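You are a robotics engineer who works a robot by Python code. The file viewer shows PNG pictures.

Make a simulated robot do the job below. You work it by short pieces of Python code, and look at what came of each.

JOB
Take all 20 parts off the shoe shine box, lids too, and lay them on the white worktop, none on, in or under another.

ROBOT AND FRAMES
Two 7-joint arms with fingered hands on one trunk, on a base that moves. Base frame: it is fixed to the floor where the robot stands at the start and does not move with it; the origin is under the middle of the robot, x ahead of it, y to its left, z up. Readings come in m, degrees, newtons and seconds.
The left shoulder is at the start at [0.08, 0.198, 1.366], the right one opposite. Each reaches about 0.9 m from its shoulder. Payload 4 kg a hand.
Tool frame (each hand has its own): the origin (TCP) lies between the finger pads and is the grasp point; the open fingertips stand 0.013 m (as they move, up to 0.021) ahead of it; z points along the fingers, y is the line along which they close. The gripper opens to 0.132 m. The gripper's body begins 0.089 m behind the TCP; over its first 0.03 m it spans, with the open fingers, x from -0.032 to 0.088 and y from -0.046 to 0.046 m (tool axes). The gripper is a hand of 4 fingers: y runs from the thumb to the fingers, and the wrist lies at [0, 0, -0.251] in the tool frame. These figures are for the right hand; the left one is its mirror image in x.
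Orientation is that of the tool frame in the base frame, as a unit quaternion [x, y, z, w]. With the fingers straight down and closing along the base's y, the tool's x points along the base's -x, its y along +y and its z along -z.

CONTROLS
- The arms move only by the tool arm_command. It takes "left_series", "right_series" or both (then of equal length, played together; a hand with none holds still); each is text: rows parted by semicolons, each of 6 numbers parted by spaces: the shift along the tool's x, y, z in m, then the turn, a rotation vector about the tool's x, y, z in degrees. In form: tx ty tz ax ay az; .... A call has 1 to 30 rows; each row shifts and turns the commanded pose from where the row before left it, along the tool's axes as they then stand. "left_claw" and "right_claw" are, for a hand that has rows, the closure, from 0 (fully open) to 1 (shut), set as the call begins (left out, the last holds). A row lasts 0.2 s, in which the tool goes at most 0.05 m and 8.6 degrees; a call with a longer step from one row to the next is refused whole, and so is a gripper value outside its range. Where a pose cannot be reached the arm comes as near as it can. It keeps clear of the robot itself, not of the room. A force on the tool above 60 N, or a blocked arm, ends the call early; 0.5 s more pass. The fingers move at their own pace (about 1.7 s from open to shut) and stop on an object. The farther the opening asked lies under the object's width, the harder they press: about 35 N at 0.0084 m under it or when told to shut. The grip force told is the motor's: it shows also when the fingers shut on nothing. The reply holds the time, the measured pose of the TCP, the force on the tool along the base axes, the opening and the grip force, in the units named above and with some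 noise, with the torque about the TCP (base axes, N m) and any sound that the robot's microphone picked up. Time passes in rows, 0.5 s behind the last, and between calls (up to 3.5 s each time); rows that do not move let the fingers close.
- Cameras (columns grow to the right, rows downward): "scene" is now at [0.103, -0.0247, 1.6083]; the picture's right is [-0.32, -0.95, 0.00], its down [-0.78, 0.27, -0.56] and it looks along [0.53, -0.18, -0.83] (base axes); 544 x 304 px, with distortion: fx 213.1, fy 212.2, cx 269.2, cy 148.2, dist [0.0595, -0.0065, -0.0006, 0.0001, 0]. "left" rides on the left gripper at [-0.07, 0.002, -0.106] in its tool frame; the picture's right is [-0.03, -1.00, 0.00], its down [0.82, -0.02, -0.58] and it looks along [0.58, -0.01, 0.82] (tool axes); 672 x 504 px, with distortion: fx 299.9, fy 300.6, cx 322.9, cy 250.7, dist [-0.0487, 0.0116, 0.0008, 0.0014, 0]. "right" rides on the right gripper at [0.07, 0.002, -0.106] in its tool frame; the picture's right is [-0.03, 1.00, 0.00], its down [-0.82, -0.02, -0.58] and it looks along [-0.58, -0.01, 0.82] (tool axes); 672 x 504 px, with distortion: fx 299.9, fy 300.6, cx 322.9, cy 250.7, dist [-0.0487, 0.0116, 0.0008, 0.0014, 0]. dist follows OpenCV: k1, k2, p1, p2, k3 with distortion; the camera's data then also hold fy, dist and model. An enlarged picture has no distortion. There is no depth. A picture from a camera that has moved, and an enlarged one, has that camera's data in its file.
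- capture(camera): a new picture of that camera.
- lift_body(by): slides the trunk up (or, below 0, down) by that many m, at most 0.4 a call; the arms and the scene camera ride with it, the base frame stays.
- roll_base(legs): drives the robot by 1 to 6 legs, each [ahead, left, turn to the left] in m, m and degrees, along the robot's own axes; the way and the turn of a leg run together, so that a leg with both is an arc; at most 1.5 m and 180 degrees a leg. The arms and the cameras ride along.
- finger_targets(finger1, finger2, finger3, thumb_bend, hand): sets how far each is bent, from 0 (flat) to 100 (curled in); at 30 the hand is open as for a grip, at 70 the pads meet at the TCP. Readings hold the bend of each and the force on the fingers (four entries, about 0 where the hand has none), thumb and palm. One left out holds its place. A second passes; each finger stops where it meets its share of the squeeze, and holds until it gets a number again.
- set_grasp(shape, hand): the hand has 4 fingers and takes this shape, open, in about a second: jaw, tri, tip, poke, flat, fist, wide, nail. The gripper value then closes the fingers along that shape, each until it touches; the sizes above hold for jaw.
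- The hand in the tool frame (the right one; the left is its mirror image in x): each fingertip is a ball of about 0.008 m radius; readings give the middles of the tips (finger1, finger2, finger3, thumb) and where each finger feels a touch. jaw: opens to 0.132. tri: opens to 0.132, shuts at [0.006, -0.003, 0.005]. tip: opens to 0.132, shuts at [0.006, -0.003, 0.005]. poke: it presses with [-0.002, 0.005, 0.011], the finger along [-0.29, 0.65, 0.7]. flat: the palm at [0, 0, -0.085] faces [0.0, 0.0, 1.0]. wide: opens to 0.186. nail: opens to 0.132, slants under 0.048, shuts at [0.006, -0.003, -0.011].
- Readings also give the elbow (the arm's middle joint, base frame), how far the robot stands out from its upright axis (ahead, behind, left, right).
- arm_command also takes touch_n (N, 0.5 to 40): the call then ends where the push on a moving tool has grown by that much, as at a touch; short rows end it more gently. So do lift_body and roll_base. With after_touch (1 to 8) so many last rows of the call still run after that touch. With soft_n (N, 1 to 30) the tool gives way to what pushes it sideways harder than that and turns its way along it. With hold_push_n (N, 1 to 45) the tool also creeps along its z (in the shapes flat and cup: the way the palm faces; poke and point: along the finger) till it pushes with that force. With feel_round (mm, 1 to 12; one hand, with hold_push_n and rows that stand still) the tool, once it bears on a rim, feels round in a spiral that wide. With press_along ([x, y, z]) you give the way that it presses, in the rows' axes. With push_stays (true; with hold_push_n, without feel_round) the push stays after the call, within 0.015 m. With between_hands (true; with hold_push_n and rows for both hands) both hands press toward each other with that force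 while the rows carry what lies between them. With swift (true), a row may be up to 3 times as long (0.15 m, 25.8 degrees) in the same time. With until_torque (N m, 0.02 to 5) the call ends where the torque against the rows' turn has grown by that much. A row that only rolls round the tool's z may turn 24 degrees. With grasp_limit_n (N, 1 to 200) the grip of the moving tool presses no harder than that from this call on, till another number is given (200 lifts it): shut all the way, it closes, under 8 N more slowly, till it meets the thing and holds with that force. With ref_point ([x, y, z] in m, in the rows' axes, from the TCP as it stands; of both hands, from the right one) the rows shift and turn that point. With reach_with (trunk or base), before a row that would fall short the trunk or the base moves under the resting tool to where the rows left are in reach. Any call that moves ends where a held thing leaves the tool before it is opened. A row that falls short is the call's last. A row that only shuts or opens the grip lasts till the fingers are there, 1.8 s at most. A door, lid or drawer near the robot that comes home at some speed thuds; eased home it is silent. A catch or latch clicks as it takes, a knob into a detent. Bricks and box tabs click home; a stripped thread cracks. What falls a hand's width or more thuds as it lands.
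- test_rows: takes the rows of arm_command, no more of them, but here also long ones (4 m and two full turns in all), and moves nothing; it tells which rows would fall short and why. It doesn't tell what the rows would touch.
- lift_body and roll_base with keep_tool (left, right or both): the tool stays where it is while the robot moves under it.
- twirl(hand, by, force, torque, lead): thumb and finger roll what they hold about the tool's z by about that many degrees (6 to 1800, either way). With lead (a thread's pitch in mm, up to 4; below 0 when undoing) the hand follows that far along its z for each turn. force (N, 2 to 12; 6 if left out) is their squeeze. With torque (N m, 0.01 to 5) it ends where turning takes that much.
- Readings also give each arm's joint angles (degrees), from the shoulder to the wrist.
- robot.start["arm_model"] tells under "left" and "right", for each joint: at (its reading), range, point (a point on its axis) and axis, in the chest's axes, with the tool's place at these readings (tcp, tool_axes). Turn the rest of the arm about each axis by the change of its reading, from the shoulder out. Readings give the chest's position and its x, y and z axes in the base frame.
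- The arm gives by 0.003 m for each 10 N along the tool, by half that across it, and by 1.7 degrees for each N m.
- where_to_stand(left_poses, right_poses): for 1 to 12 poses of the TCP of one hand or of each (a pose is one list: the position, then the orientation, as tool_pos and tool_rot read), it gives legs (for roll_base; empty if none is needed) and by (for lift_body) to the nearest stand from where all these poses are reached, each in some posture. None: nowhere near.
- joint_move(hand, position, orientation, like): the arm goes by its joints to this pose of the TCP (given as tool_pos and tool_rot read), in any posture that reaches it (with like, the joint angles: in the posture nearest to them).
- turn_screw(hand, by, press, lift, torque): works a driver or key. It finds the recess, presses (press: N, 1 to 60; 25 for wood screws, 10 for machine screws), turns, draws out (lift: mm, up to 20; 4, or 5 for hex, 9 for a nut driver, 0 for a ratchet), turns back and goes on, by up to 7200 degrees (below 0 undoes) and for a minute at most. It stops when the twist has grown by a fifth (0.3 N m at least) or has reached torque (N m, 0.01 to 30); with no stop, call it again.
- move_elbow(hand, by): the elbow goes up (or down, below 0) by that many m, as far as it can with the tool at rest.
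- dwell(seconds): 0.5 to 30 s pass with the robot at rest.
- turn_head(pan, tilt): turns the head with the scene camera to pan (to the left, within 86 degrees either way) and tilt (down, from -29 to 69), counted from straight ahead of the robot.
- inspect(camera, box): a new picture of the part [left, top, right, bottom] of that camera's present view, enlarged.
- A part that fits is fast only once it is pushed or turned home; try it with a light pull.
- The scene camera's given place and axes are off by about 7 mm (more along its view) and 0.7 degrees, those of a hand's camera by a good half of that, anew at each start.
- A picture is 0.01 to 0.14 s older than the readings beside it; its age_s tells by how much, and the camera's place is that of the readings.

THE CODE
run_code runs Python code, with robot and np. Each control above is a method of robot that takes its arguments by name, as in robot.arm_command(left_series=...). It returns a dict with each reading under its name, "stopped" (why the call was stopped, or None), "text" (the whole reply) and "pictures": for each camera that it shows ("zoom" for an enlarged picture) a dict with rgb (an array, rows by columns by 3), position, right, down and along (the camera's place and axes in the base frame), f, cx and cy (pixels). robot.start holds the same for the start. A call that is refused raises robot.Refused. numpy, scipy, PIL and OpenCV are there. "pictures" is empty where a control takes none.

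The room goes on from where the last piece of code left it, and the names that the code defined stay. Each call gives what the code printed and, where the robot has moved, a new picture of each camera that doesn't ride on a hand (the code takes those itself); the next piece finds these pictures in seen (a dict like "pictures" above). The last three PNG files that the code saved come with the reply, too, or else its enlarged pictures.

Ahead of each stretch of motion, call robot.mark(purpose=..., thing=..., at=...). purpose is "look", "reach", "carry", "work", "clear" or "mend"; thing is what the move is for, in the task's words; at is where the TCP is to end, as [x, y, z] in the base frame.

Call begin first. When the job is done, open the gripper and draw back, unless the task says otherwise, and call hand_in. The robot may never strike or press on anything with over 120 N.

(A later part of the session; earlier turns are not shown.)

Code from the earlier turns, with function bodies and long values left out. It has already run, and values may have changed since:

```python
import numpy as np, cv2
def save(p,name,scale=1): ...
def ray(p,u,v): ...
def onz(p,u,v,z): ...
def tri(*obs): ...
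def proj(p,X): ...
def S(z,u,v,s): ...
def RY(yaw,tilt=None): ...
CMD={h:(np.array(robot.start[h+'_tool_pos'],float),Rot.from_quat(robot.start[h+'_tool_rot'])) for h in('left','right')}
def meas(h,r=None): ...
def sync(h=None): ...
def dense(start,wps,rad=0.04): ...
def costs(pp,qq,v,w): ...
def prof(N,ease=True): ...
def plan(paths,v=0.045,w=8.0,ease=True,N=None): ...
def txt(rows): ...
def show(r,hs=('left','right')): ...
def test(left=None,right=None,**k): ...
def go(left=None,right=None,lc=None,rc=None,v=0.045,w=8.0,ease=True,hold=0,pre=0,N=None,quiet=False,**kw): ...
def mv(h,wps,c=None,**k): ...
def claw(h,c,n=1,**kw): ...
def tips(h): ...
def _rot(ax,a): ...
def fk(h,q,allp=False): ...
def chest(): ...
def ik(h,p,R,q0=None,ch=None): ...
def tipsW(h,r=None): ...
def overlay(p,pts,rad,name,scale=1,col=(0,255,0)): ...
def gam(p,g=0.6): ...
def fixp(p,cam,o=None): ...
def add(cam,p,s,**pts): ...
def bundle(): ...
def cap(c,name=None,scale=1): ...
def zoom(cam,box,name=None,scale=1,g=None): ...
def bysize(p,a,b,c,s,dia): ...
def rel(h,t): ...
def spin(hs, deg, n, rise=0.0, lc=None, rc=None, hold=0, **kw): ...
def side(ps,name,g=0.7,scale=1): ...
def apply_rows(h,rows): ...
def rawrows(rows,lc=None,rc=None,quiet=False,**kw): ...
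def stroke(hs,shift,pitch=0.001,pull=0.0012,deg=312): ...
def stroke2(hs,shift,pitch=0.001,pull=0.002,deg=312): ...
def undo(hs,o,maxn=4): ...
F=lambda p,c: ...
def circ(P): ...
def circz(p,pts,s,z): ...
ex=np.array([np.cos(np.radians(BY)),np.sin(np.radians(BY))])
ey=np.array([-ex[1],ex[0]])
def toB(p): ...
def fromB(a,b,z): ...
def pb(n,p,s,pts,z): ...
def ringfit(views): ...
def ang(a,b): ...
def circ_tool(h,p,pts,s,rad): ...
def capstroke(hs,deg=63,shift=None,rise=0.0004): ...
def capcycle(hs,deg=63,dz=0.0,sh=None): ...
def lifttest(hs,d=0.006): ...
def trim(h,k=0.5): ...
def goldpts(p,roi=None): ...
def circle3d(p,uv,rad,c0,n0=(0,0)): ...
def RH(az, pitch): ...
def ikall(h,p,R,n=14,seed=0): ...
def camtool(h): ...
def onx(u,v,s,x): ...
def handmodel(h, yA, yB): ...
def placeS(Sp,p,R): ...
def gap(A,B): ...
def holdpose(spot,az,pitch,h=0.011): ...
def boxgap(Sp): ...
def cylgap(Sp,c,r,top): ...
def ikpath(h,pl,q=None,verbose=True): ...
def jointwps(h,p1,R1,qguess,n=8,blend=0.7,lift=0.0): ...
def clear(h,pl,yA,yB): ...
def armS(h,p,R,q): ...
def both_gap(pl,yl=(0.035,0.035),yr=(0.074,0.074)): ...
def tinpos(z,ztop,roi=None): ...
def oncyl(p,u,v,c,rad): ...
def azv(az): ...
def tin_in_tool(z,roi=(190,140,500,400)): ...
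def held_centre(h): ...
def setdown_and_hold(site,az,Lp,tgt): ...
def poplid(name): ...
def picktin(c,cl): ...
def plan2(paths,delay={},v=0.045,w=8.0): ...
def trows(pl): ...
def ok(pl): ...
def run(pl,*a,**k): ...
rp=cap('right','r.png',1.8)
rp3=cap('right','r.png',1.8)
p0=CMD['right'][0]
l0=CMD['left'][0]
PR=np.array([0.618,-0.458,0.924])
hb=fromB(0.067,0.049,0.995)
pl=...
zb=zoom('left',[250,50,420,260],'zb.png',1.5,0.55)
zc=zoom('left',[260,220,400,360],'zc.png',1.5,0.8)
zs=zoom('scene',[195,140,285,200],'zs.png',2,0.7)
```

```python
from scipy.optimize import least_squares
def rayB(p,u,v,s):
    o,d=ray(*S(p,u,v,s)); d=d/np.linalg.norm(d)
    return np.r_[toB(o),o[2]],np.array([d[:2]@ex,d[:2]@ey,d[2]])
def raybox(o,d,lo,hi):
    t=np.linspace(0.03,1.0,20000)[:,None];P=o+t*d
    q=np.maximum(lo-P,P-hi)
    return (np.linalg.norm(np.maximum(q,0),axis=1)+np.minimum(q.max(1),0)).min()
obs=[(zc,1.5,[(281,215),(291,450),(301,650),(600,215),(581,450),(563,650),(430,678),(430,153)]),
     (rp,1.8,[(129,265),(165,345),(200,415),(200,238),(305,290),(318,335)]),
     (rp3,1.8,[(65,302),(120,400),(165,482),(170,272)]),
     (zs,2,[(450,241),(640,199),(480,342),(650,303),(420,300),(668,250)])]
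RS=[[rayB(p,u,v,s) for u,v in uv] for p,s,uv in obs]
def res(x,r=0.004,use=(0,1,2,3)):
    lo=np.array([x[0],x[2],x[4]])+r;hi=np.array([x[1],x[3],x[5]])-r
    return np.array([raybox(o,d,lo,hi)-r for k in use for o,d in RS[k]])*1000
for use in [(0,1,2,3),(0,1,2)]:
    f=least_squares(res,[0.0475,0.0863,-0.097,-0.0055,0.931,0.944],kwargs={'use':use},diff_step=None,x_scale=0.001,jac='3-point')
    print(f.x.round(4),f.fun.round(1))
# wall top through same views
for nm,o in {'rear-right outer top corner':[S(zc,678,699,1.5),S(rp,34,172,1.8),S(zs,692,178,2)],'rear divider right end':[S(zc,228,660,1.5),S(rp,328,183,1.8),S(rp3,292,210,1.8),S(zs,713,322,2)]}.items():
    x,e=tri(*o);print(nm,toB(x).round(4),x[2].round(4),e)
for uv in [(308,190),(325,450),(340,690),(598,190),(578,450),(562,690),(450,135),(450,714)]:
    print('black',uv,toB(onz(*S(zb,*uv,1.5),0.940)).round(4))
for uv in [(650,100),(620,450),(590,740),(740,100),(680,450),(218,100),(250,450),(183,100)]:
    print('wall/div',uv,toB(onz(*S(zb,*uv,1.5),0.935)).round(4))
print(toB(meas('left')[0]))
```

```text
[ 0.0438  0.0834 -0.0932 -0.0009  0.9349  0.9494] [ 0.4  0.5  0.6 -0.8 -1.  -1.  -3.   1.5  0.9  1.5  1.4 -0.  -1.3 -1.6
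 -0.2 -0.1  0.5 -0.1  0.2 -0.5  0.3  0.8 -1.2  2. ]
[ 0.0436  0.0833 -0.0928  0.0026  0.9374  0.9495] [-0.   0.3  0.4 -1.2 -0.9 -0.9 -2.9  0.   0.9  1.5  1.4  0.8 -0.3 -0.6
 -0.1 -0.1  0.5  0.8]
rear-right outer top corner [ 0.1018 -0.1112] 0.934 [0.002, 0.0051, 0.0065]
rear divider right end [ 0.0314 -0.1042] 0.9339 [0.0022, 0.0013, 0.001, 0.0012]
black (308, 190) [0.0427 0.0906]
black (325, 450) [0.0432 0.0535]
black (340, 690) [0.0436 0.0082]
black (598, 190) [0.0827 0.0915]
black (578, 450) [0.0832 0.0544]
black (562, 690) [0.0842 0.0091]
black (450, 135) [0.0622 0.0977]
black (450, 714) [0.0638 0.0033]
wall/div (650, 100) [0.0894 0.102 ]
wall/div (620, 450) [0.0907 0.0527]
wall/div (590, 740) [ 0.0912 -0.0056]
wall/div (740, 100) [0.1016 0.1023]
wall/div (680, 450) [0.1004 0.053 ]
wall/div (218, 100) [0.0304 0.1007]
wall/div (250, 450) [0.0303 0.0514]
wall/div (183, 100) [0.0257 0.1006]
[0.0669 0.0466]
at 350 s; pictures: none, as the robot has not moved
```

```python
trim('left',0.6)
tg=fromB(0.0636,0.0565,0.9500)
robot.mark(purpose='reach',thing='black brush',at=tg.tolist())
pl=plan2({'left':[(np.r_[tg[:2],0.975],None,0.012),(tg,RY(86.6))],'right':[(CMD['right'][0]-[0,0,0.0013],None)]},{},v={'left':0.0065,'right':0.0005})
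print(len(pl['left'][0]))
r=run(pl,lc=0.61,touch_n=4)
lp2=cap('left','l.png',1.8); rp5=cap('right','r.png',1.2); tips('left')
```

```text
9
STOPPED: stopped in row 5 (right hand): the force on the tool changed by as much as was asked; the commanded pose now lies on the row's line, as far along as the tool got
left t 351.5 pos [0.6252 0.0486 0.9794] ypr [86.9 -0.3  0. ] F [0.2, 0.5, 0.7] M [0.01, -0.01, 0.01] w 0.0504 gf 0.0 ff [0.0, 0.1, 0.1, 0.1, 0.1, 0.0] err [ 0.5 -3.3 29.4]
right t 351.5 pos [ 0.6165 -0.4562  0.9167] ypr [86.8 -0.5  0.2] F [-0.3, 0.0, 0.3] M [-0.02, 0.01, -0.04] w 0.0 gf 21.7 ff [21.5, 20.3, 20.6, 0.1, 21.1, 0.0] err [-0.2  1.   0.2]
  > right_touch: [[0.0179, 0.0047, 0.0043], [-0.0173, 0.0035, 0.0056], [-0.0174, -0.0009, 0.0056], [0.0187, -0.0011, 0.0046]]
  > left joints allow a turn about the tool's z of: [150.0, -220.0]
  > right joints allow a turn about the tool's z of: [240.0, -110.0]
  > stopped in row 5 (right hand): the force on the tool changed by as much as was asked; the commanded pose now lies on the row's line, as far along as the tool got
left tip w 0.0504 [[-0.0184, 0.034, 0.0063], [0.0176, 0.0343, 0.0059], [0.018, -0.0336, 0.0046], [-0.0197, -0.0324, 0.0048]] [54.0, 54.0, 54.0, 55.0]
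at 351 s; pictures: scene, l.png, r.png
```

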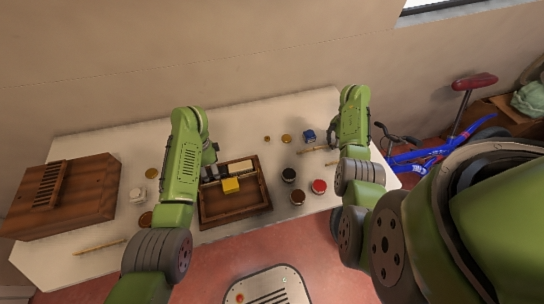

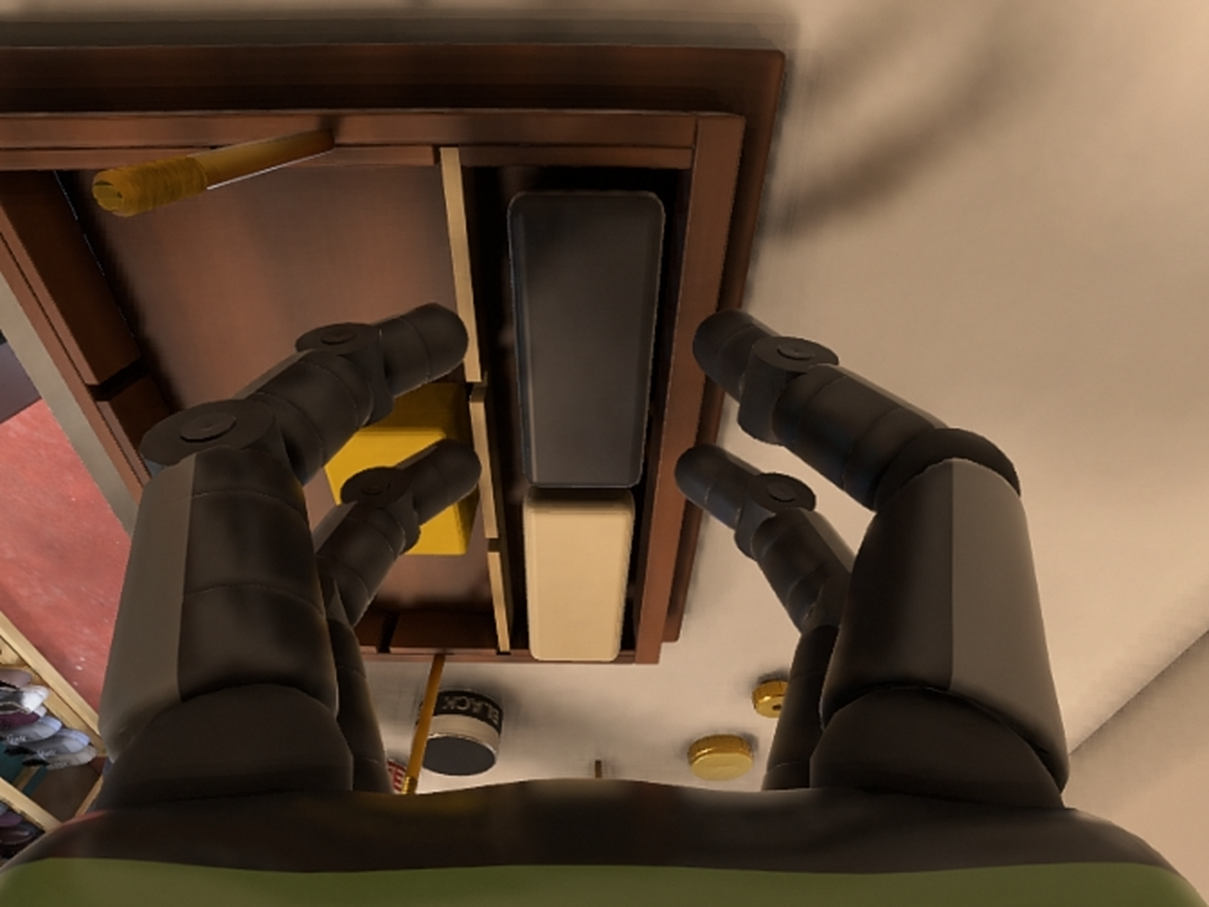

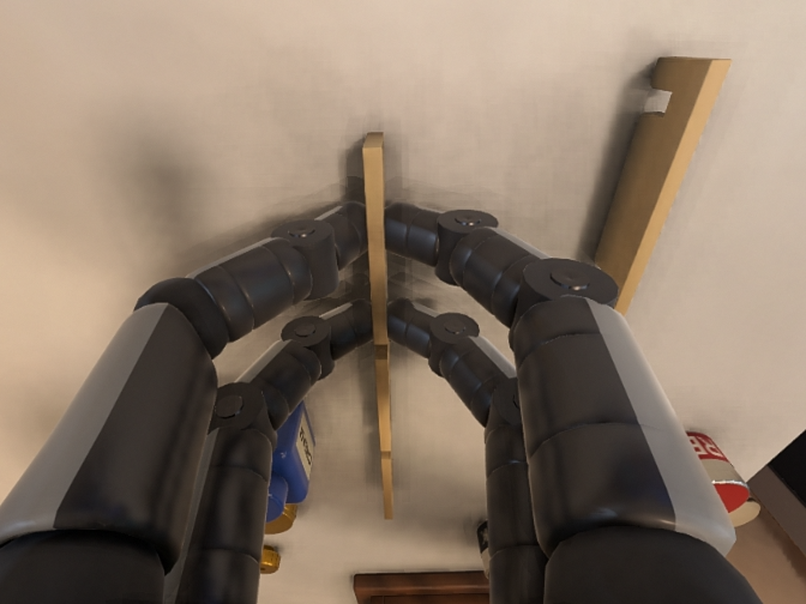

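```python
pl=plan2({'left':[(np.r_[tg[:2],0.968],None,0.008),(tg,RY(86.6))],'right':[(CMD['right'][0]+[0,0,0.04],None)]},{'right':5},v={'left':0.004,'right':0.012})
print(len(pl['left'][0]))
r=run(pl,rc=0.8,touch_n=4)
lp3=cap('left','l.png',1.8); rp5=cap('right','r.png',1.2); tips('left'); print(toB(meas('left')[0]))
```

```text
10
left t 355.4 pos [0.6236 0.0543 0.9504] ypr [86.4  0.3  0.2] F [-0.2, -0.7, 0.5] M [-0.01, -0.02, -0.01] w 0.0504 gf 0.1 ff [0.1, 0.0, 0.7, 0.1, 0.1, 0.0] err [-1.1  2.4  0.4]
right t 355.4 pos [ 0.6171 -0.4582  0.9576] ypr [86.8 -0.5  0.2] F [-0.7, -0.1, -0.2] M [-0.01, 0.0, 0.02] w 0.0283 gf 0.1 ff [0.0, 0.0, 0.0, 0.1, 0.0, 0.0] err [ 0.6 -2.   0.9]
  > left_touch: [-, -, [0.0173, -0.0337, 0.0151], -]
  > left joints allow a turn about the tool's z of: [150.0, -210.0]
  > right joints allow a turn about the tool's z of: [250.0, -110.0]
left tip w 0.0504 [[-0.0184, 0.034, 0.0063], [0.0176, 0.0343, 0.0059], [0.018, -0.0336, 0.0046], [-0.0197, -0.0324, 0.0048]] [54.0, 54.0, 55.0, 55.0]
[0.0624 0.0589]
at 355 s; pictures: scene, l.png, r.png
```

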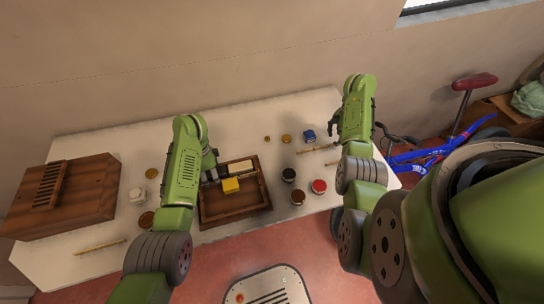

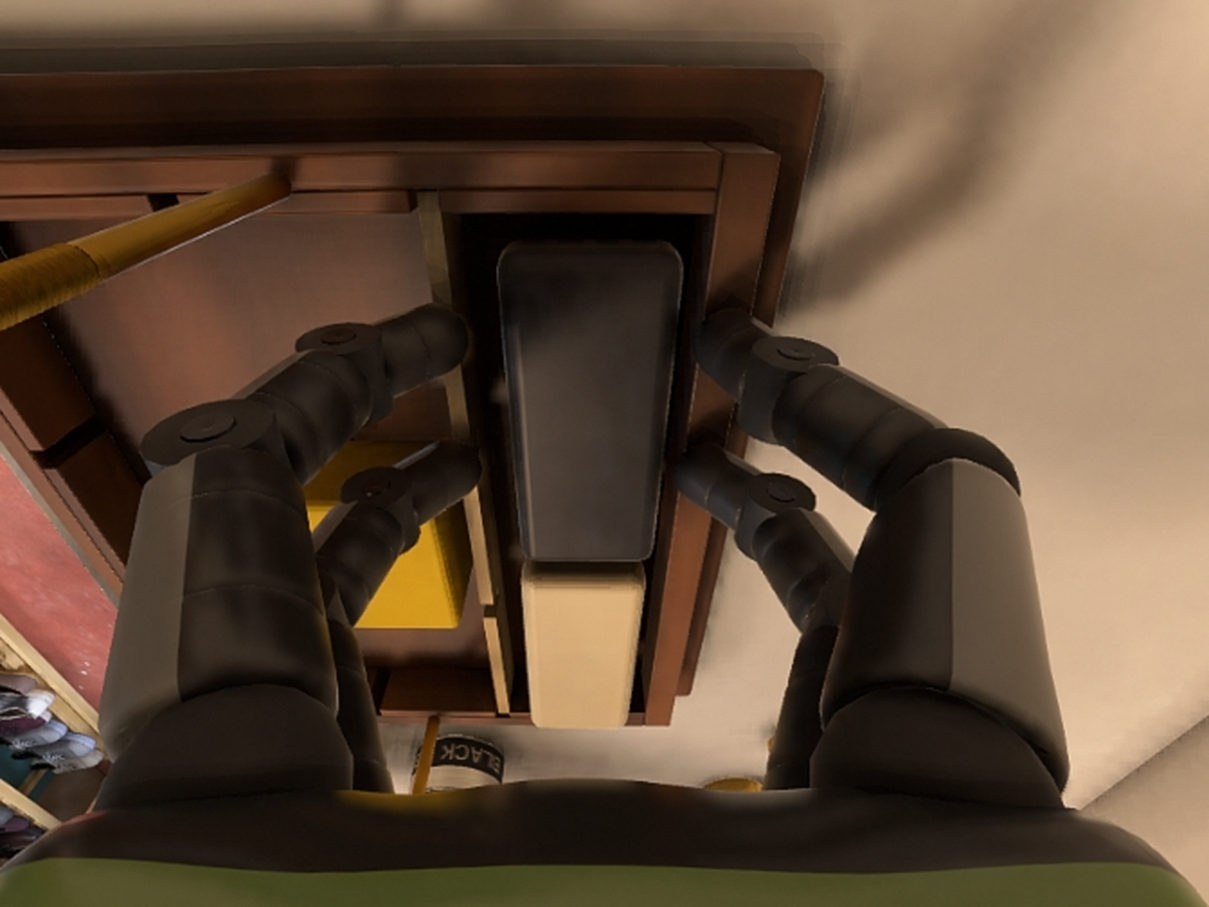

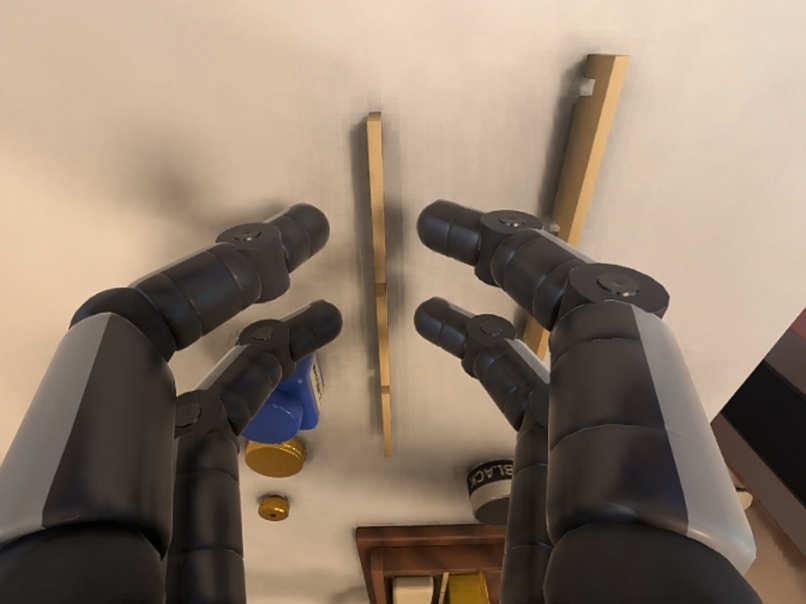

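```python
rows=np.zeros((4,6));rows[0,2]=-0.0005;rows[0,1]=-0.001
r=rawrows({'left':rows},lc=1.0,grasp_limit_n=15)
tips('left')
lp4=cap('left','l.png',1.8)
```

```text
left t 356.6 pos [0.6254 0.0546 0.9508] ypr [86.4  0.3  0.2] F [0.6, -0.1, -0.5] M [-0.04, 0.05, 0.01] w 0.0351 gf 15.3 ff [12.4, 12.9, 11.9, 0.0, 13.3, 0.0] err [-0.3  2.8  0.3]
  > left_mean force: [0.15, 0.31, -0.11]
  > left_touch: [[-0.0192, 0.0195, 0.005], [0.0177, 0.0188, 0.0047], [0.0198, -0.0215, 0.0052], [-0.0182, -0.0197, 0.0046]]
  > right_mean force: [-0.2, 0.17, 0.03]
  > left joints allow a turn about the tool's z of: [150.0, -210.0]
left tip w 0.0351 [[-0.0177, 0.0245, 0.005], [0.0177, 0.024, 0.0054], [0.0187, -0.0265, 0.005], [-0.0188, -0.0256, 0.0052]] [60.0, 60.0, 59.0, 60.0]
at 357 s; pictures: scene, l.png
```

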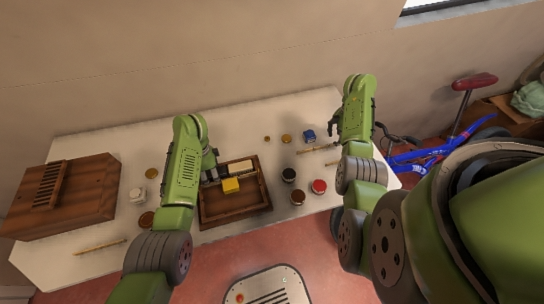

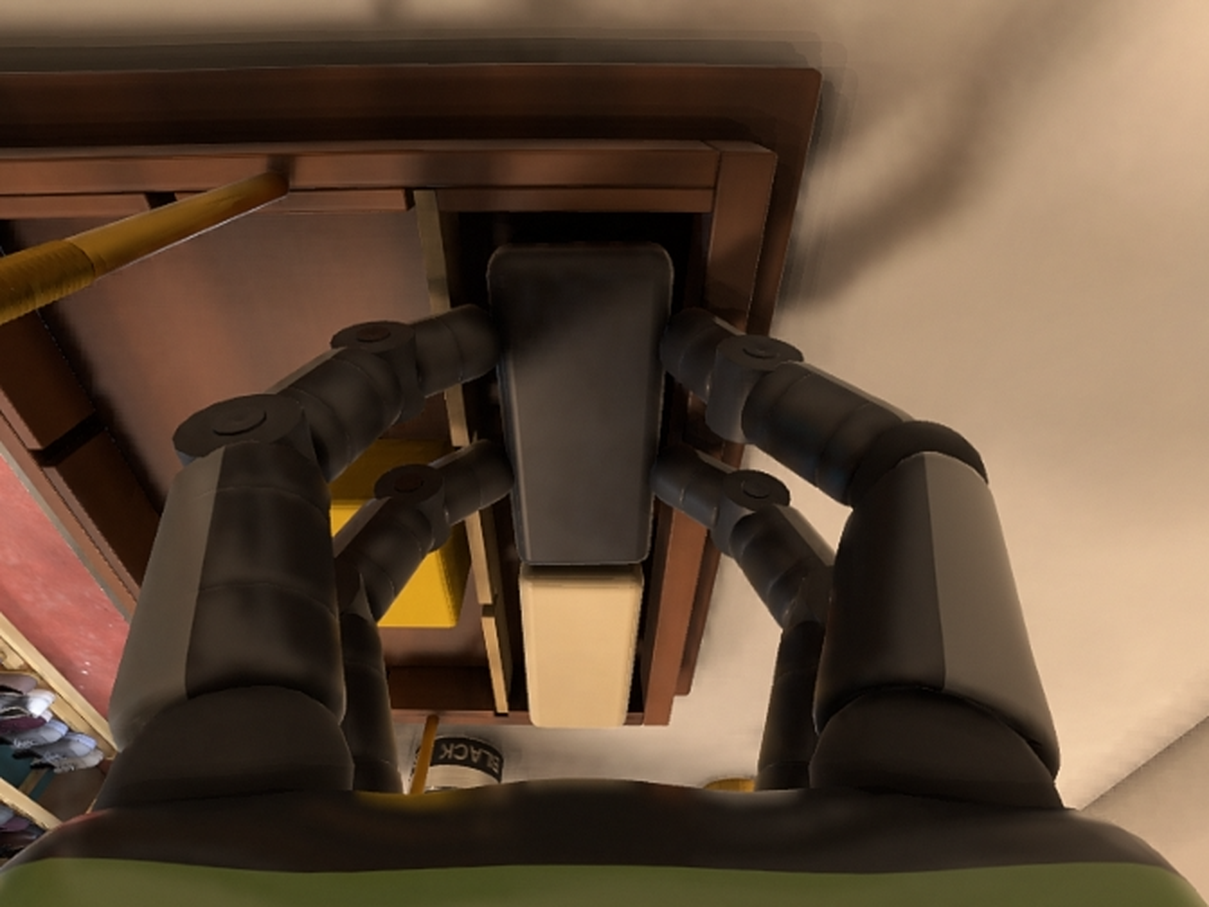

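```python
trim('left',0.5);trim('right',0.4)
l0=CMD['left'][0];p0=CMD['right'][0]
PL=np.array([0.657,0.208,0.943])
hb=fromB(0.0636,-0.055,0.985)
pl=plan2({'left':[(l0+[0,0,0.05],None,0.018),(np.array([0.657,0.11,1.008]),None,0.03),(np.r_[PL[:2],0.995],None,0.035),(PL,None)],
          'right':[(p0+[0.003,0.03,0.06],None,0.04),(np.array([0.64,-0.17,1.035]),None,0.06),(np.r_[hb[:2],1.03],None,0.03),(hb,RY(86.9))]},{'right':4},v={'left':0.018,'right':0.04})
print(len(pl['left'][0]),ok(pl))
M=handmodel('left',0.026,0.026);print([int(1000*boxgap(placeS(M,a,b))) for a,b in zip(*pl['left'][1:])])
clear('right',pl['right'],0.035,0.035);both_gap(pl,(0.026,0.026),(0.035,0.035))
print(np.c_[pl['left'][1],pl['right'][1]].round(3))
```

```text
18 True
[0, 9, 20, 22, 20, 23, 32, 34, 36, 42, 51, 63, 74, 78, 70, 64, 62, 62, 62]
right box gap 0.0225 table gap 0.0429
hand/arm gaps mm [272, 272, 271, 271, 274, 276, 275, 273, 273, 273, 274, 274, 275, 252, 218, 184, 151, 141, 140]
[[ 0.626  0.053  0.951  0.617 -0.457  0.957]
 [ 0.626  0.053  0.96   0.617 -0.457  0.957]
 [ 0.626  0.053  0.977  0.617 -0.457  0.957]
 [ 0.627  0.055  0.994  0.617 -0.457  0.957]
 [ 0.633  0.067  1.002  0.617 -0.457  0.957]
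 [ 0.642  0.082  1.004  0.618 -0.448  0.975]
 [ 0.649  0.097  1.006  0.62  -0.428  1.005]
 [ 0.654  0.114  1.006  0.622 -0.394  1.019]
 [ 0.657  0.13   1.005  0.625 -0.357  1.022]
 [ 0.657  0.147  1.003  0.628 -0.32   1.024]
 [ 0.657  0.164  1.001  0.631 -0.284  1.027]
 [ 0.657  0.181  0.998  0.634 -0.247  1.03 ]
 [ 0.657  0.196  0.992  0.636 -0.21   1.032]
 [ 0.657  0.207  0.979  0.636 -0.173  1.033]
 [ 0.657  0.208  0.962  0.633 -0.137  1.033]
 [ 0.657  0.208  0.949  0.627 -0.1    1.032]
 [ 0.657  0.208  0.943  0.62  -0.066  1.024]
 [ 0.657  0.208  0.943  0.619 -0.059  0.998]
 [ 0.657  0.208  0.943  0.619 -0.059  0.985]]
at 357 s; pictures: scene
```

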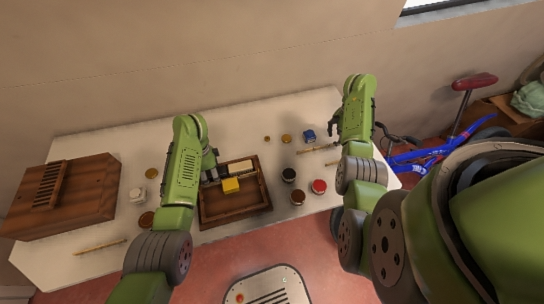

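```python
robot.mark(purpose='carry',thing='black brush',at=PL.tolist())
r=run(pl,rc=0.61)
lp=cap('left','l.png',1.2); rp=cap('right','r.png',1.8)
```

```text
left t 361.3 pos [0.6556 0.2102 0.9423] ypr [86.4 -0.2 -0.2] F [0.2, 0.3, 0.5] M [0.01, 0.01, 0.0] w 0.0349 gf 14.9 ff [13.3, 13.7, 12.5, 0.0, 14.4, 0.0] err [-1.4  2.2 -0.7]
right t 361.3 pos [ 0.6165 -0.0609  0.9834] ypr [86.8  0.   0. ] F [0.3, 0.6, 0.0] M [0.02, 0.03, 0.0] w 0.0516 gf 0.0 ff [0.0, 0.1, 0.1, 0.1, 0.0, 0.1] err [-2.1 -1.4 -1.6]
  > left_touch: [[-0.0191, 0.0196, 0.0054], [0.0186, 0.0189, 0.0049], [0.0192, -0.0216, 0.0052], [-0.0178, -0.0202, 0.0049]]
  > left joints allow a turn about the tool's z of: [130.0, -220.0]
  > right joints allow a turn about the tool's z of: [220.0, -150.0]
at 361 s; pictures: scene, l.png, r.png
```

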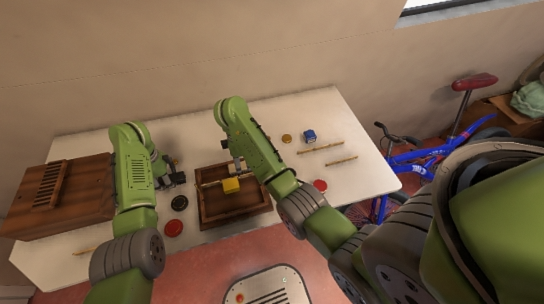

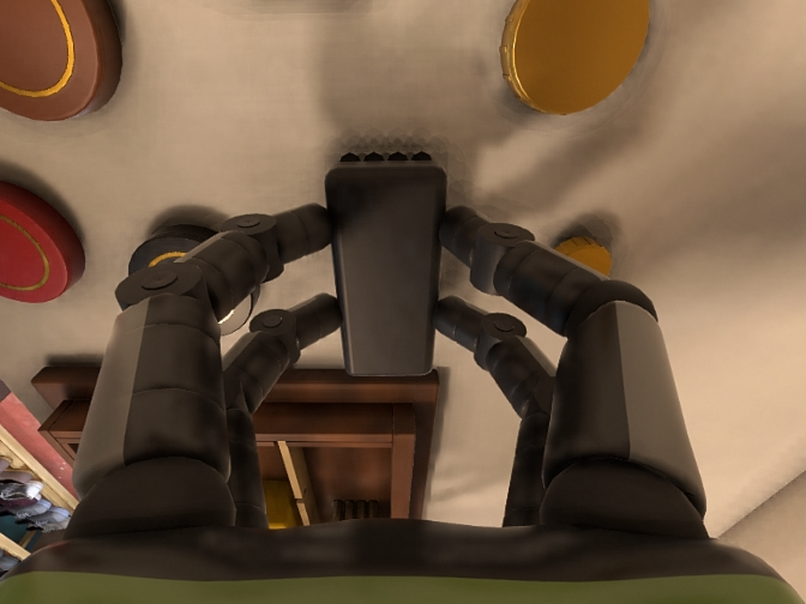

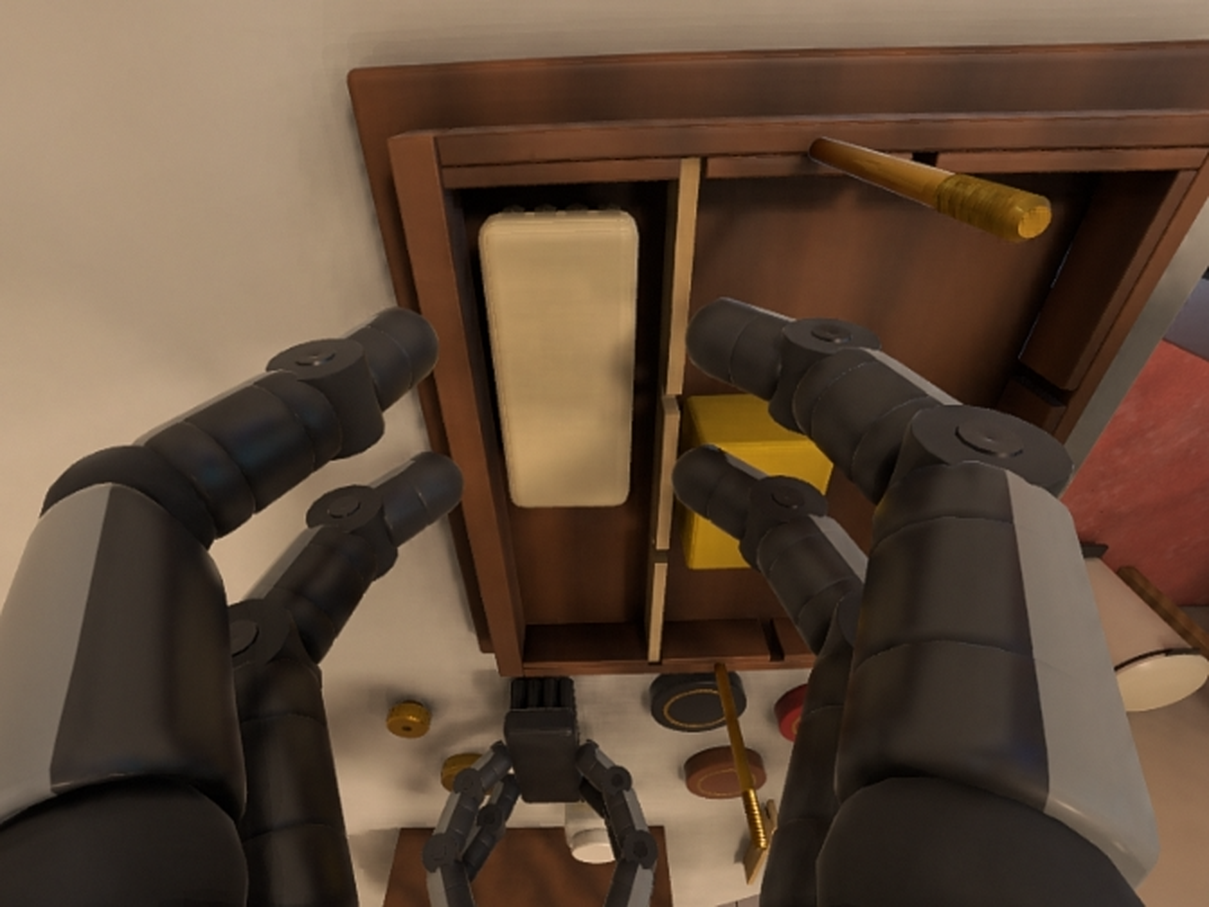

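```python
trim('left',0.5)
r=mv('left',[(np.r_[CMD['left'][0][:2],0.9335],None)],v=0.0025,touch_n=2.5,ease=False)
for uv in [(480,240),(495,370),(511,490),(638,240),(634,370),(629,490),(560,211),(570,506)]:
    print('light',uv,toB(onz(*S(rp,*uv,1.8),0.943)).round(4))
for uv in [(445,190),(500,550),(395,190),(680,190),(698,190),(657,540),(672,540)]:
    print('wall/div',uv,toB(onz(*S(rp,*uv,1.8),0.935)).round(4))
print('sponge',toB(onz(*S(rp,700,440,1.8),0.9455)),toB(onz(*S(rp,690,567,1.8),0.9455)))
print(toB(meas('right')[0]),meas('right')[0],toB(rp['position']))
```

```text
STOPPED: stopped in row 4 (left hand): the force on the tool changed by as much as was asked; the commanded pose now lies on the row's line, as far along as the tool got
left t 362.8 pos [0.6575 0.2077 0.9347] ypr [86.4 -0.2 -0.2] F [0.2, -0.4, 0.0] M [0.02, -0.03, 0.03] w 0.0349 gf 14.7 ff [13.4, 13.9, 12.8, 0.1, 14.6, 0.0] err [ 1.2 -1.4  1.2]
  > left_touch: [[-0.0193, 0.02, 0.0048], [0.0187, 0.0187, 0.0047], [0.019, -0.021, 0.0048], [-0.0175, -0.0195, 0.0053]]
  > left joints allow a turn about the tool's z of: [130.0, -220.0]
  > stopped in row 4 (left hand): the force on the tool changed by as much as was asked; the commanded pose now lies on the row's line, as far along as the tool got
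light (480, 240) [ 0.0852 -0.0885]
light (495, 370) [ 0.0855 -0.0518]
light (511, 490) [ 0.0853 -0.0066]
light (638, 240) [ 0.0451 -0.0874]
light (634, 370) [ 0.045  -0.0508]
light (629, 490) [ 0.0452 -0.0057]
light (560, 211) [ 0.0646 -0.0948]
light (570, 506) [0.0655 0.001 ]
wall/div (445, 190) [ 0.0942 -0.0993]
wall/div (500, 550) [0.0942 0.0301]
wall/div (395, 190) [ 0.1071 -0.0997]
wall/div (680, 190) [ 0.034  -0.0977]
wall/div (698, 190) [ 0.0294 -0.0976]
wall/div (657, 540) [0.033  0.0261]
wall/div (672, 540) [0.0272 0.0262]
sponge [ 0.0238 -0.0274] [0.0216 0.03  ]
[ 0.0617 -0.0564] [ 0.6167 -0.0608  0.9834] [ 0.0584 -0.1228]
at 363 s; pictures: scene
```

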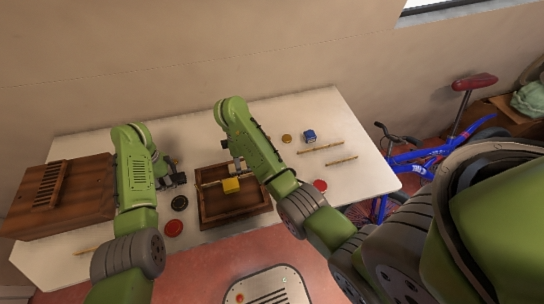

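```python
trim('right',0.7)
tg=fromB(0.0648,-0.0565,0.9508)
robot.mark(purpose='reach',thing='light brush',at=tg.tolist())
pl=plan2({'right':[(np.r_[tg[:2],0.972],None,0.008),(tg,RY(86.9))],'left':[(CMD['left'][0]+[0,0,0.04],None)]},{'left':3},v={'right':0.005,'left':0.012})
print(len(pl['left'][0]))
r=run(pl,lc=0.6,touch_n=4)
rp2=cap('right','r.png',1.8); tips('right'); print(toB(meas('right')[0]))
```

```text
9
right t 365.6 pos [ 0.6209 -0.0623  0.95  ] ypr [86.8  0.   0. ] F [-0.5, 0.4, -0.6] M [0.01, 0.0, -0.01] w 0.0516 gf 0.1 ff [0.0, 0.1, 0.0, 0.0, 0.0, 0.0] err [ 1.2 -1.3 -0.8]
left t 365.6 pos [0.6566 0.2104 0.9755] ypr [86.4 -0.1 -0.2] F [0.3, 0.2, 0.1] M [-0.01, -0.03, -0.02] w 0.0521 gf 0.0 ff [0.1, 0.1, 0.1, 0.0, 0.0, 0.0] err [-0.9  2.7  0.8]
  > left joints allow a turn about the tool's z of: [130.0, -230.0]
  > right joints allow a turn about the tool's z of: [200.0, -150.0]
right tip w 0.0516 [[0.0181, 0.0341, 0.0054], [-0.0181, 0.0337, 0.0053], [-0.0179, -0.0339, 0.0045], [0.0191, -0.0334, 0.0043]] [54.0, 55.0, 55.0, 54.0]
[ 0.066  -0.0577]
at 366 s; pictures: scene, r.png
```

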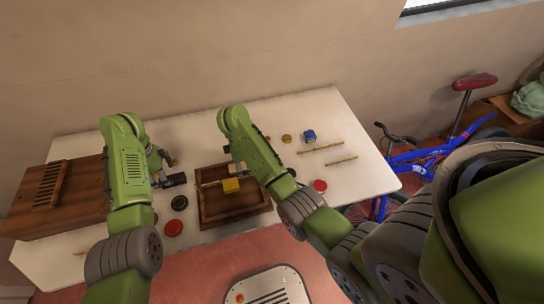

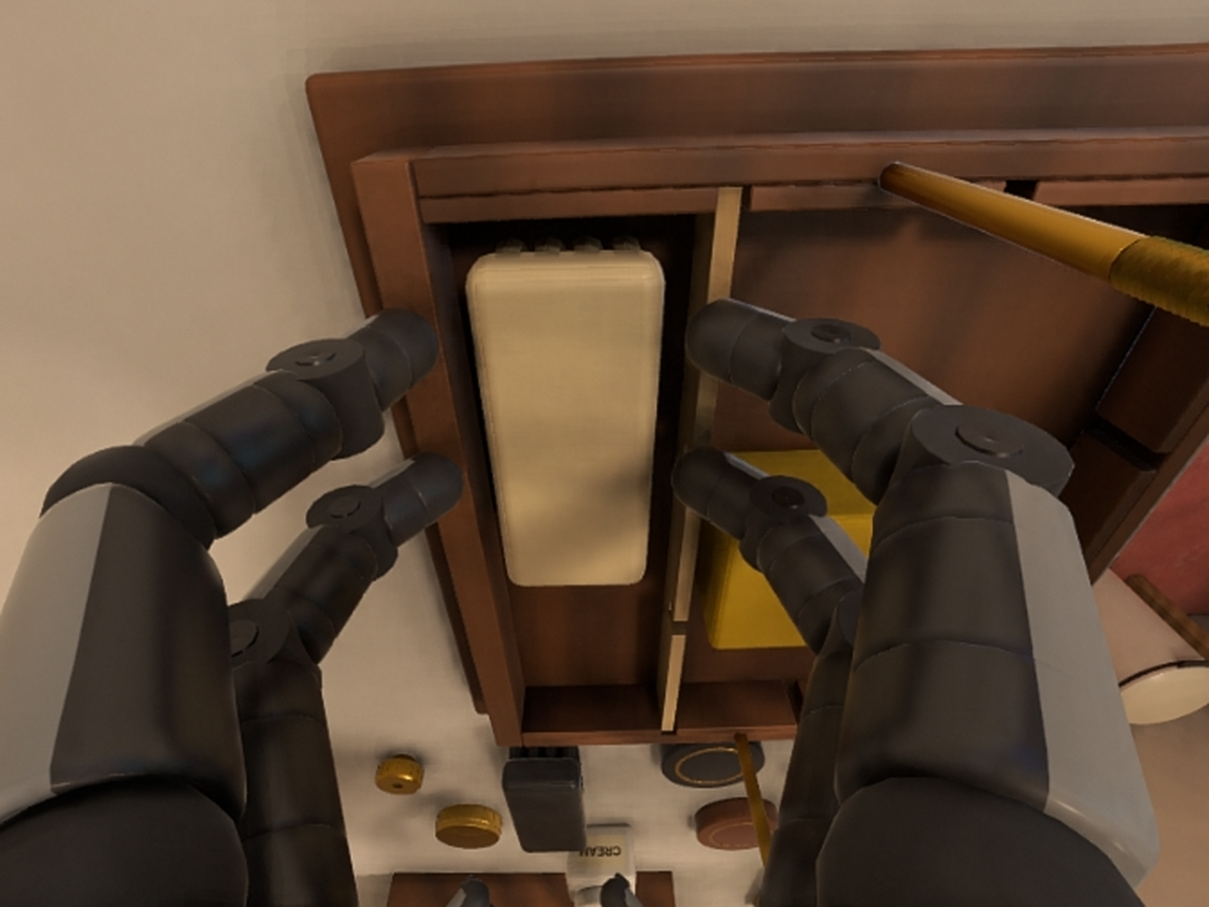

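```python
r=rawrows({'right':np.zeros((4,6))},rc=1.0,grasp_limit_n=15)
trim('left',0.5);trim('right',0.4)
l0=CMD['left'][0];p0=CMD['right'][0]
PR=np.array([0.657,-0.218,0.942])
hb=fromB(0.028,0.060,0.984)
pl=plan2({'right':[(p0+[0,0,0.05],None,0.018),(np.array([0.655,-0.115,1.008]),None,0.03),(np.r_[PR[:2],0.995],None,0.035),(PR,None)],
          'left':[(l0+[-0.008,-0.02,0.065],None,0.04),(np.r_[hb[:2],1.045],None,0.035),(hb,RY(86.9))]},{'left':6},v={'right':0.018,'left':0.028})
print(len(pl['left'][0]),ok(pl))
M=handmodel('right',0.026,0.026);print([int(1000*boxgap(placeS(M,a,b))) for a,b in zip(*pl['right'][1:])])
clear('left',pl['left'],0.025,0.025);both_gap(pl,(0.025,0.025),(0.026,0.026))
```

```text
right t 367.4 pos [ 0.621  -0.0624  0.9499] ypr [86.8  0.   0. ] F [0.2, -0.6, 0.5] M [-0.01, -0.01, 0.0] w 0.0366 gf 14.8 ff [13.0, 12.7, 12.7, 0.0, 12.8, 0.1] err [ 1.3 -1.4 -0.9]
  > left_mean force: [-0.06, -0.21, -0.08]
  > right_mean force: [-0.37, 0.02, 0.24]
  > right_touch: [[0.0182, 0.0211, 0.0034], [-0.0179, 0.0202, 0.0051], [-0.0179, -0.0199, 0.0051], [0.019, -0.0182, 0.0052]]
  > right joints allow a turn about the tool's z of: [200.0, -150.0]
17 True
[0, 9, 21, 23, 24, 30, 39, 45, 48, 53, 58, 66, 74, 76, 67, 61, 59, 59]
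left box gap 0.0171 table gap 0.0612
hand/arm gaps mm [142, 142, 142, 144, 155, 169, 184, 196, 205, 207, 202, 196, 190, 179, 161, 154, 153, 153]
at 367 s; pictures: scene
```

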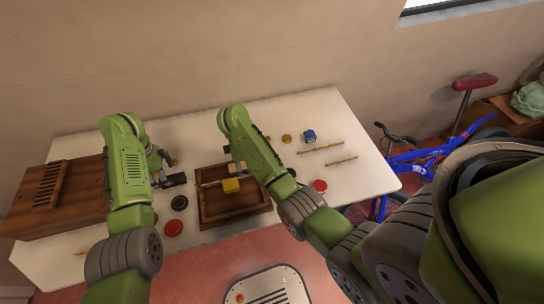

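```python
robot.mark(purpose='carry',thing='light brush',at=PR.tolist())
r=run(pl,lc=0.8)
rp=cap('right','r.png',1.2); lp=cap('left','l.png',1.8)
```

```text
right t 371.8 pos [ 0.6575 -0.2179  0.9423] ypr [86.8  0.   0. ] F [0.0, 0.2, -0.7] M [-0.03, -0.01, 0.0] w 0.0366 gf 14.9 ff [12.9, 12.7, 12.8, 0.0, 12.8, 0.0] err [0.5 0.1 0.3]
left t 371.8 pos [0.5898 0.0558 0.9855] ypr [86.9  0.4  0.2] F [-1.0, 0.3, 0.0] M [0.02, 0.01, -0.03] w 0.0257 gf 0.1 ff [0.1, 0.1, 0.0, 0.1, 0.0, 0.0] err [ 0.5 -1.5  1.5]
  > right_touch: [[0.0184, 0.0214, 0.0041], [-0.0182, 0.0194, 0.0048], [-0.0183, -0.0194, 0.0047], [0.0186, -0.0193, 0.0042]]
  > left joints allow a turn about the tool's z of: [150.0, -230.0]
  > right joints allow a turn about the tool's z of: [220.0, -130.0]
at 372 s; pictures: scene, r.png, l.png
```

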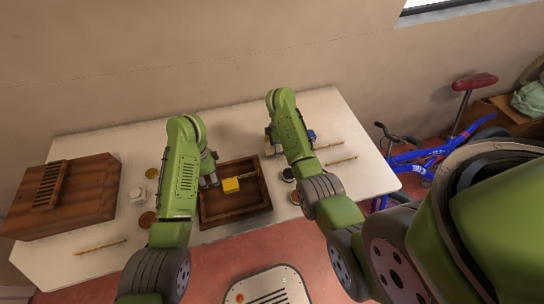

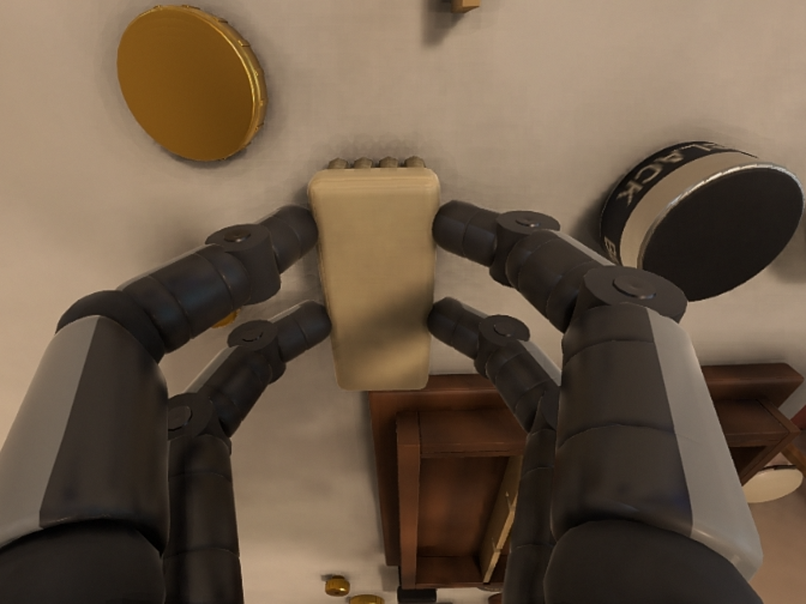

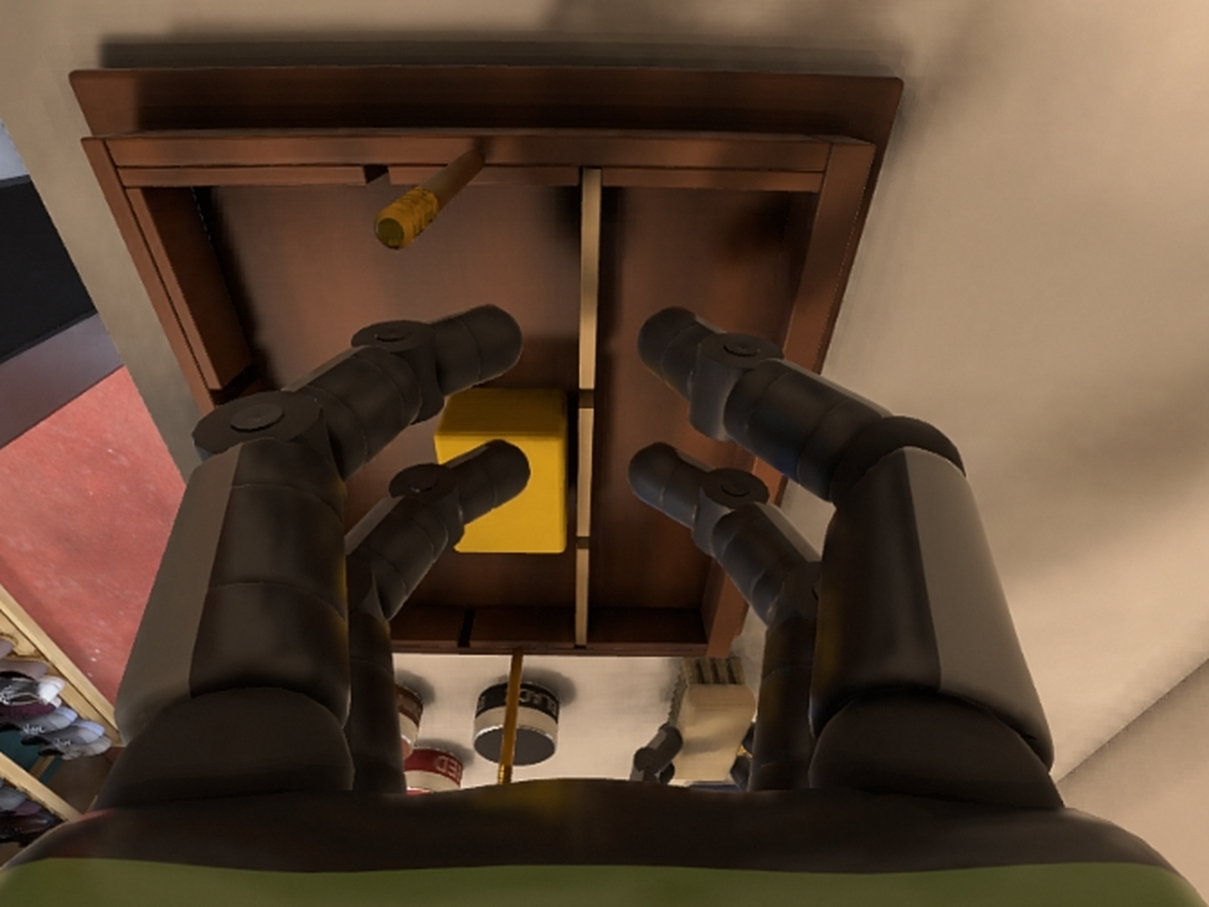

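```python
trim('right',0.5)
r=mv('right',[(np.r_[CMD['right'][0][:2],0.933],None)],v=0.0025,touch_n=2.5,ease=False)
for uv in [(591,169),(587,389),(585,408),(583,536),(581,645)]:
    print(uv,toB(onz(*S(lp,*uv,1.8),0.935)).round(4))
for uv in [(436,435),(567,435),(456,551),(565,552)]:
    print('sponge top',uv,toB(onz(*S(lp,*uv,1.8),0.9455)).round(4))
for uv in [(456,391),(563,391)]:
    print('sponge bottom',uv,toB(onz(*S(lp,*uv,1.8),0.9145)).round(4))
print(toB(meas('left')[0]),meas('left')[0])
```

```text
STOPPED: stopped in row 4 (right hand): the force on the tool changed by as much as was asked; the commanded pose now lies on the row's line, as far along as the tool got
right t 373.3 pos [ 0.6582 -0.2173  0.9363] ypr [86.8 -0.1 -0.1] F [-0.3, 0.5, -0.1] M [0.06, -0.01, -0.01] w 0.0364 gf 15.2 ff [13.2, 13.1, 13.3, 0.0, 13.1, 0.1] err [1.  0.7 3.3]
  > right_touch: [[0.018, 0.0205, 0.0049], [-0.0184, 0.0217, 0.0056], [-0.018, -0.0196, 0.0044], [0.0188, -0.0191, 0.0041]]
  > right joints allow a turn about the tool's z of: [220.0, -130.0]
  > stopped in row 4 (right hand): the force on the tool changed by as much as was asked; the commanded pose now lies on the row's line, as far along as the tool got
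(591, 169) [0.027  0.1071]
(587, 389) [0.0279 0.0407]
(585, 408) [0.0275 0.0333]
(583, 536) [ 0.0283 -0.0272]
(581, 645) [ 0.0292 -0.1011]
sponge top (436, 435) [-0.0219  0.028 ]
sponge top (567, 435) [0.0216 0.0291]
sponge top (456, 551) [-0.0214 -0.0265]
sponge top (565, 552) [ 0.0213 -0.0257]
sponge bottom (456, 391) [-0.0213  0.0272]
sponge bottom (563, 391) [0.0193 0.0282]
[0.0289 0.0586] [0.5901 0.0559 0.9853]
at 373 s; pictures: scene
```

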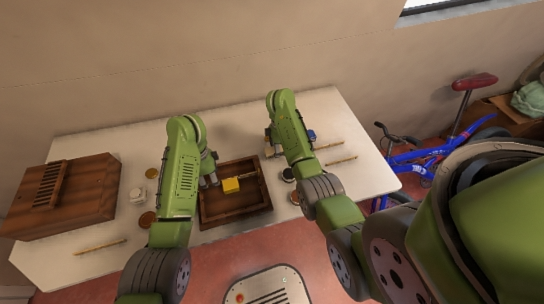

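```python
trim('left',0.7)
tg=fromB(0.0277,0.0635,0.931)
robot.mark(purpose='reach',thing='rear long divider',at=tg.tolist())
pl=plan2({'left':[(np.r_[tg[:2],0.968],None,0.008),(tg,RY(87.3))],'right':[(CMD['right'][0]+[0,0,0.04],None)]},{'right':4},v={'left':0.007,'right':0.012})
print(len(pl['left'][0]))
r=run(pl,rc=0.6,touch_n=4)
lp2=cap('left','l.png',1.8); print(toB(meas('left')[0]))
```

```text
10
left t 376.6 pos [0.5882 0.0601 0.9318] ypr [87.6  0.3  0.3] F [-0.1, 1.3, 0.0] M [-0.01, 0.03, 0.0] w 0.0257 gf 0.1 ff [0.0, 0.1, 0.0, 0.1, 0.0, 0.1] err [-1.  -0.7  0.8]
right t 376.6 pos [ 0.6579 -0.217   0.9776] ypr [86.8 -0.1 -0.1] F [0.3, -0.1, -0.3] M [0.01, -0.01, 0.0] w 0.0532 gf 0.1 ff [0.0, 0.0, 0.0, 0.0, 0.1, 0.1] err [-0.3  0.3  1.3]
  > left joints allow a turn about the tool's z of: [150.0, -210.0]
  > right joints allow a turn about the tool's z of: [230.0, -130.0]
[0.0267 0.0627]
at 377 s; pictures: scene, l.png
```

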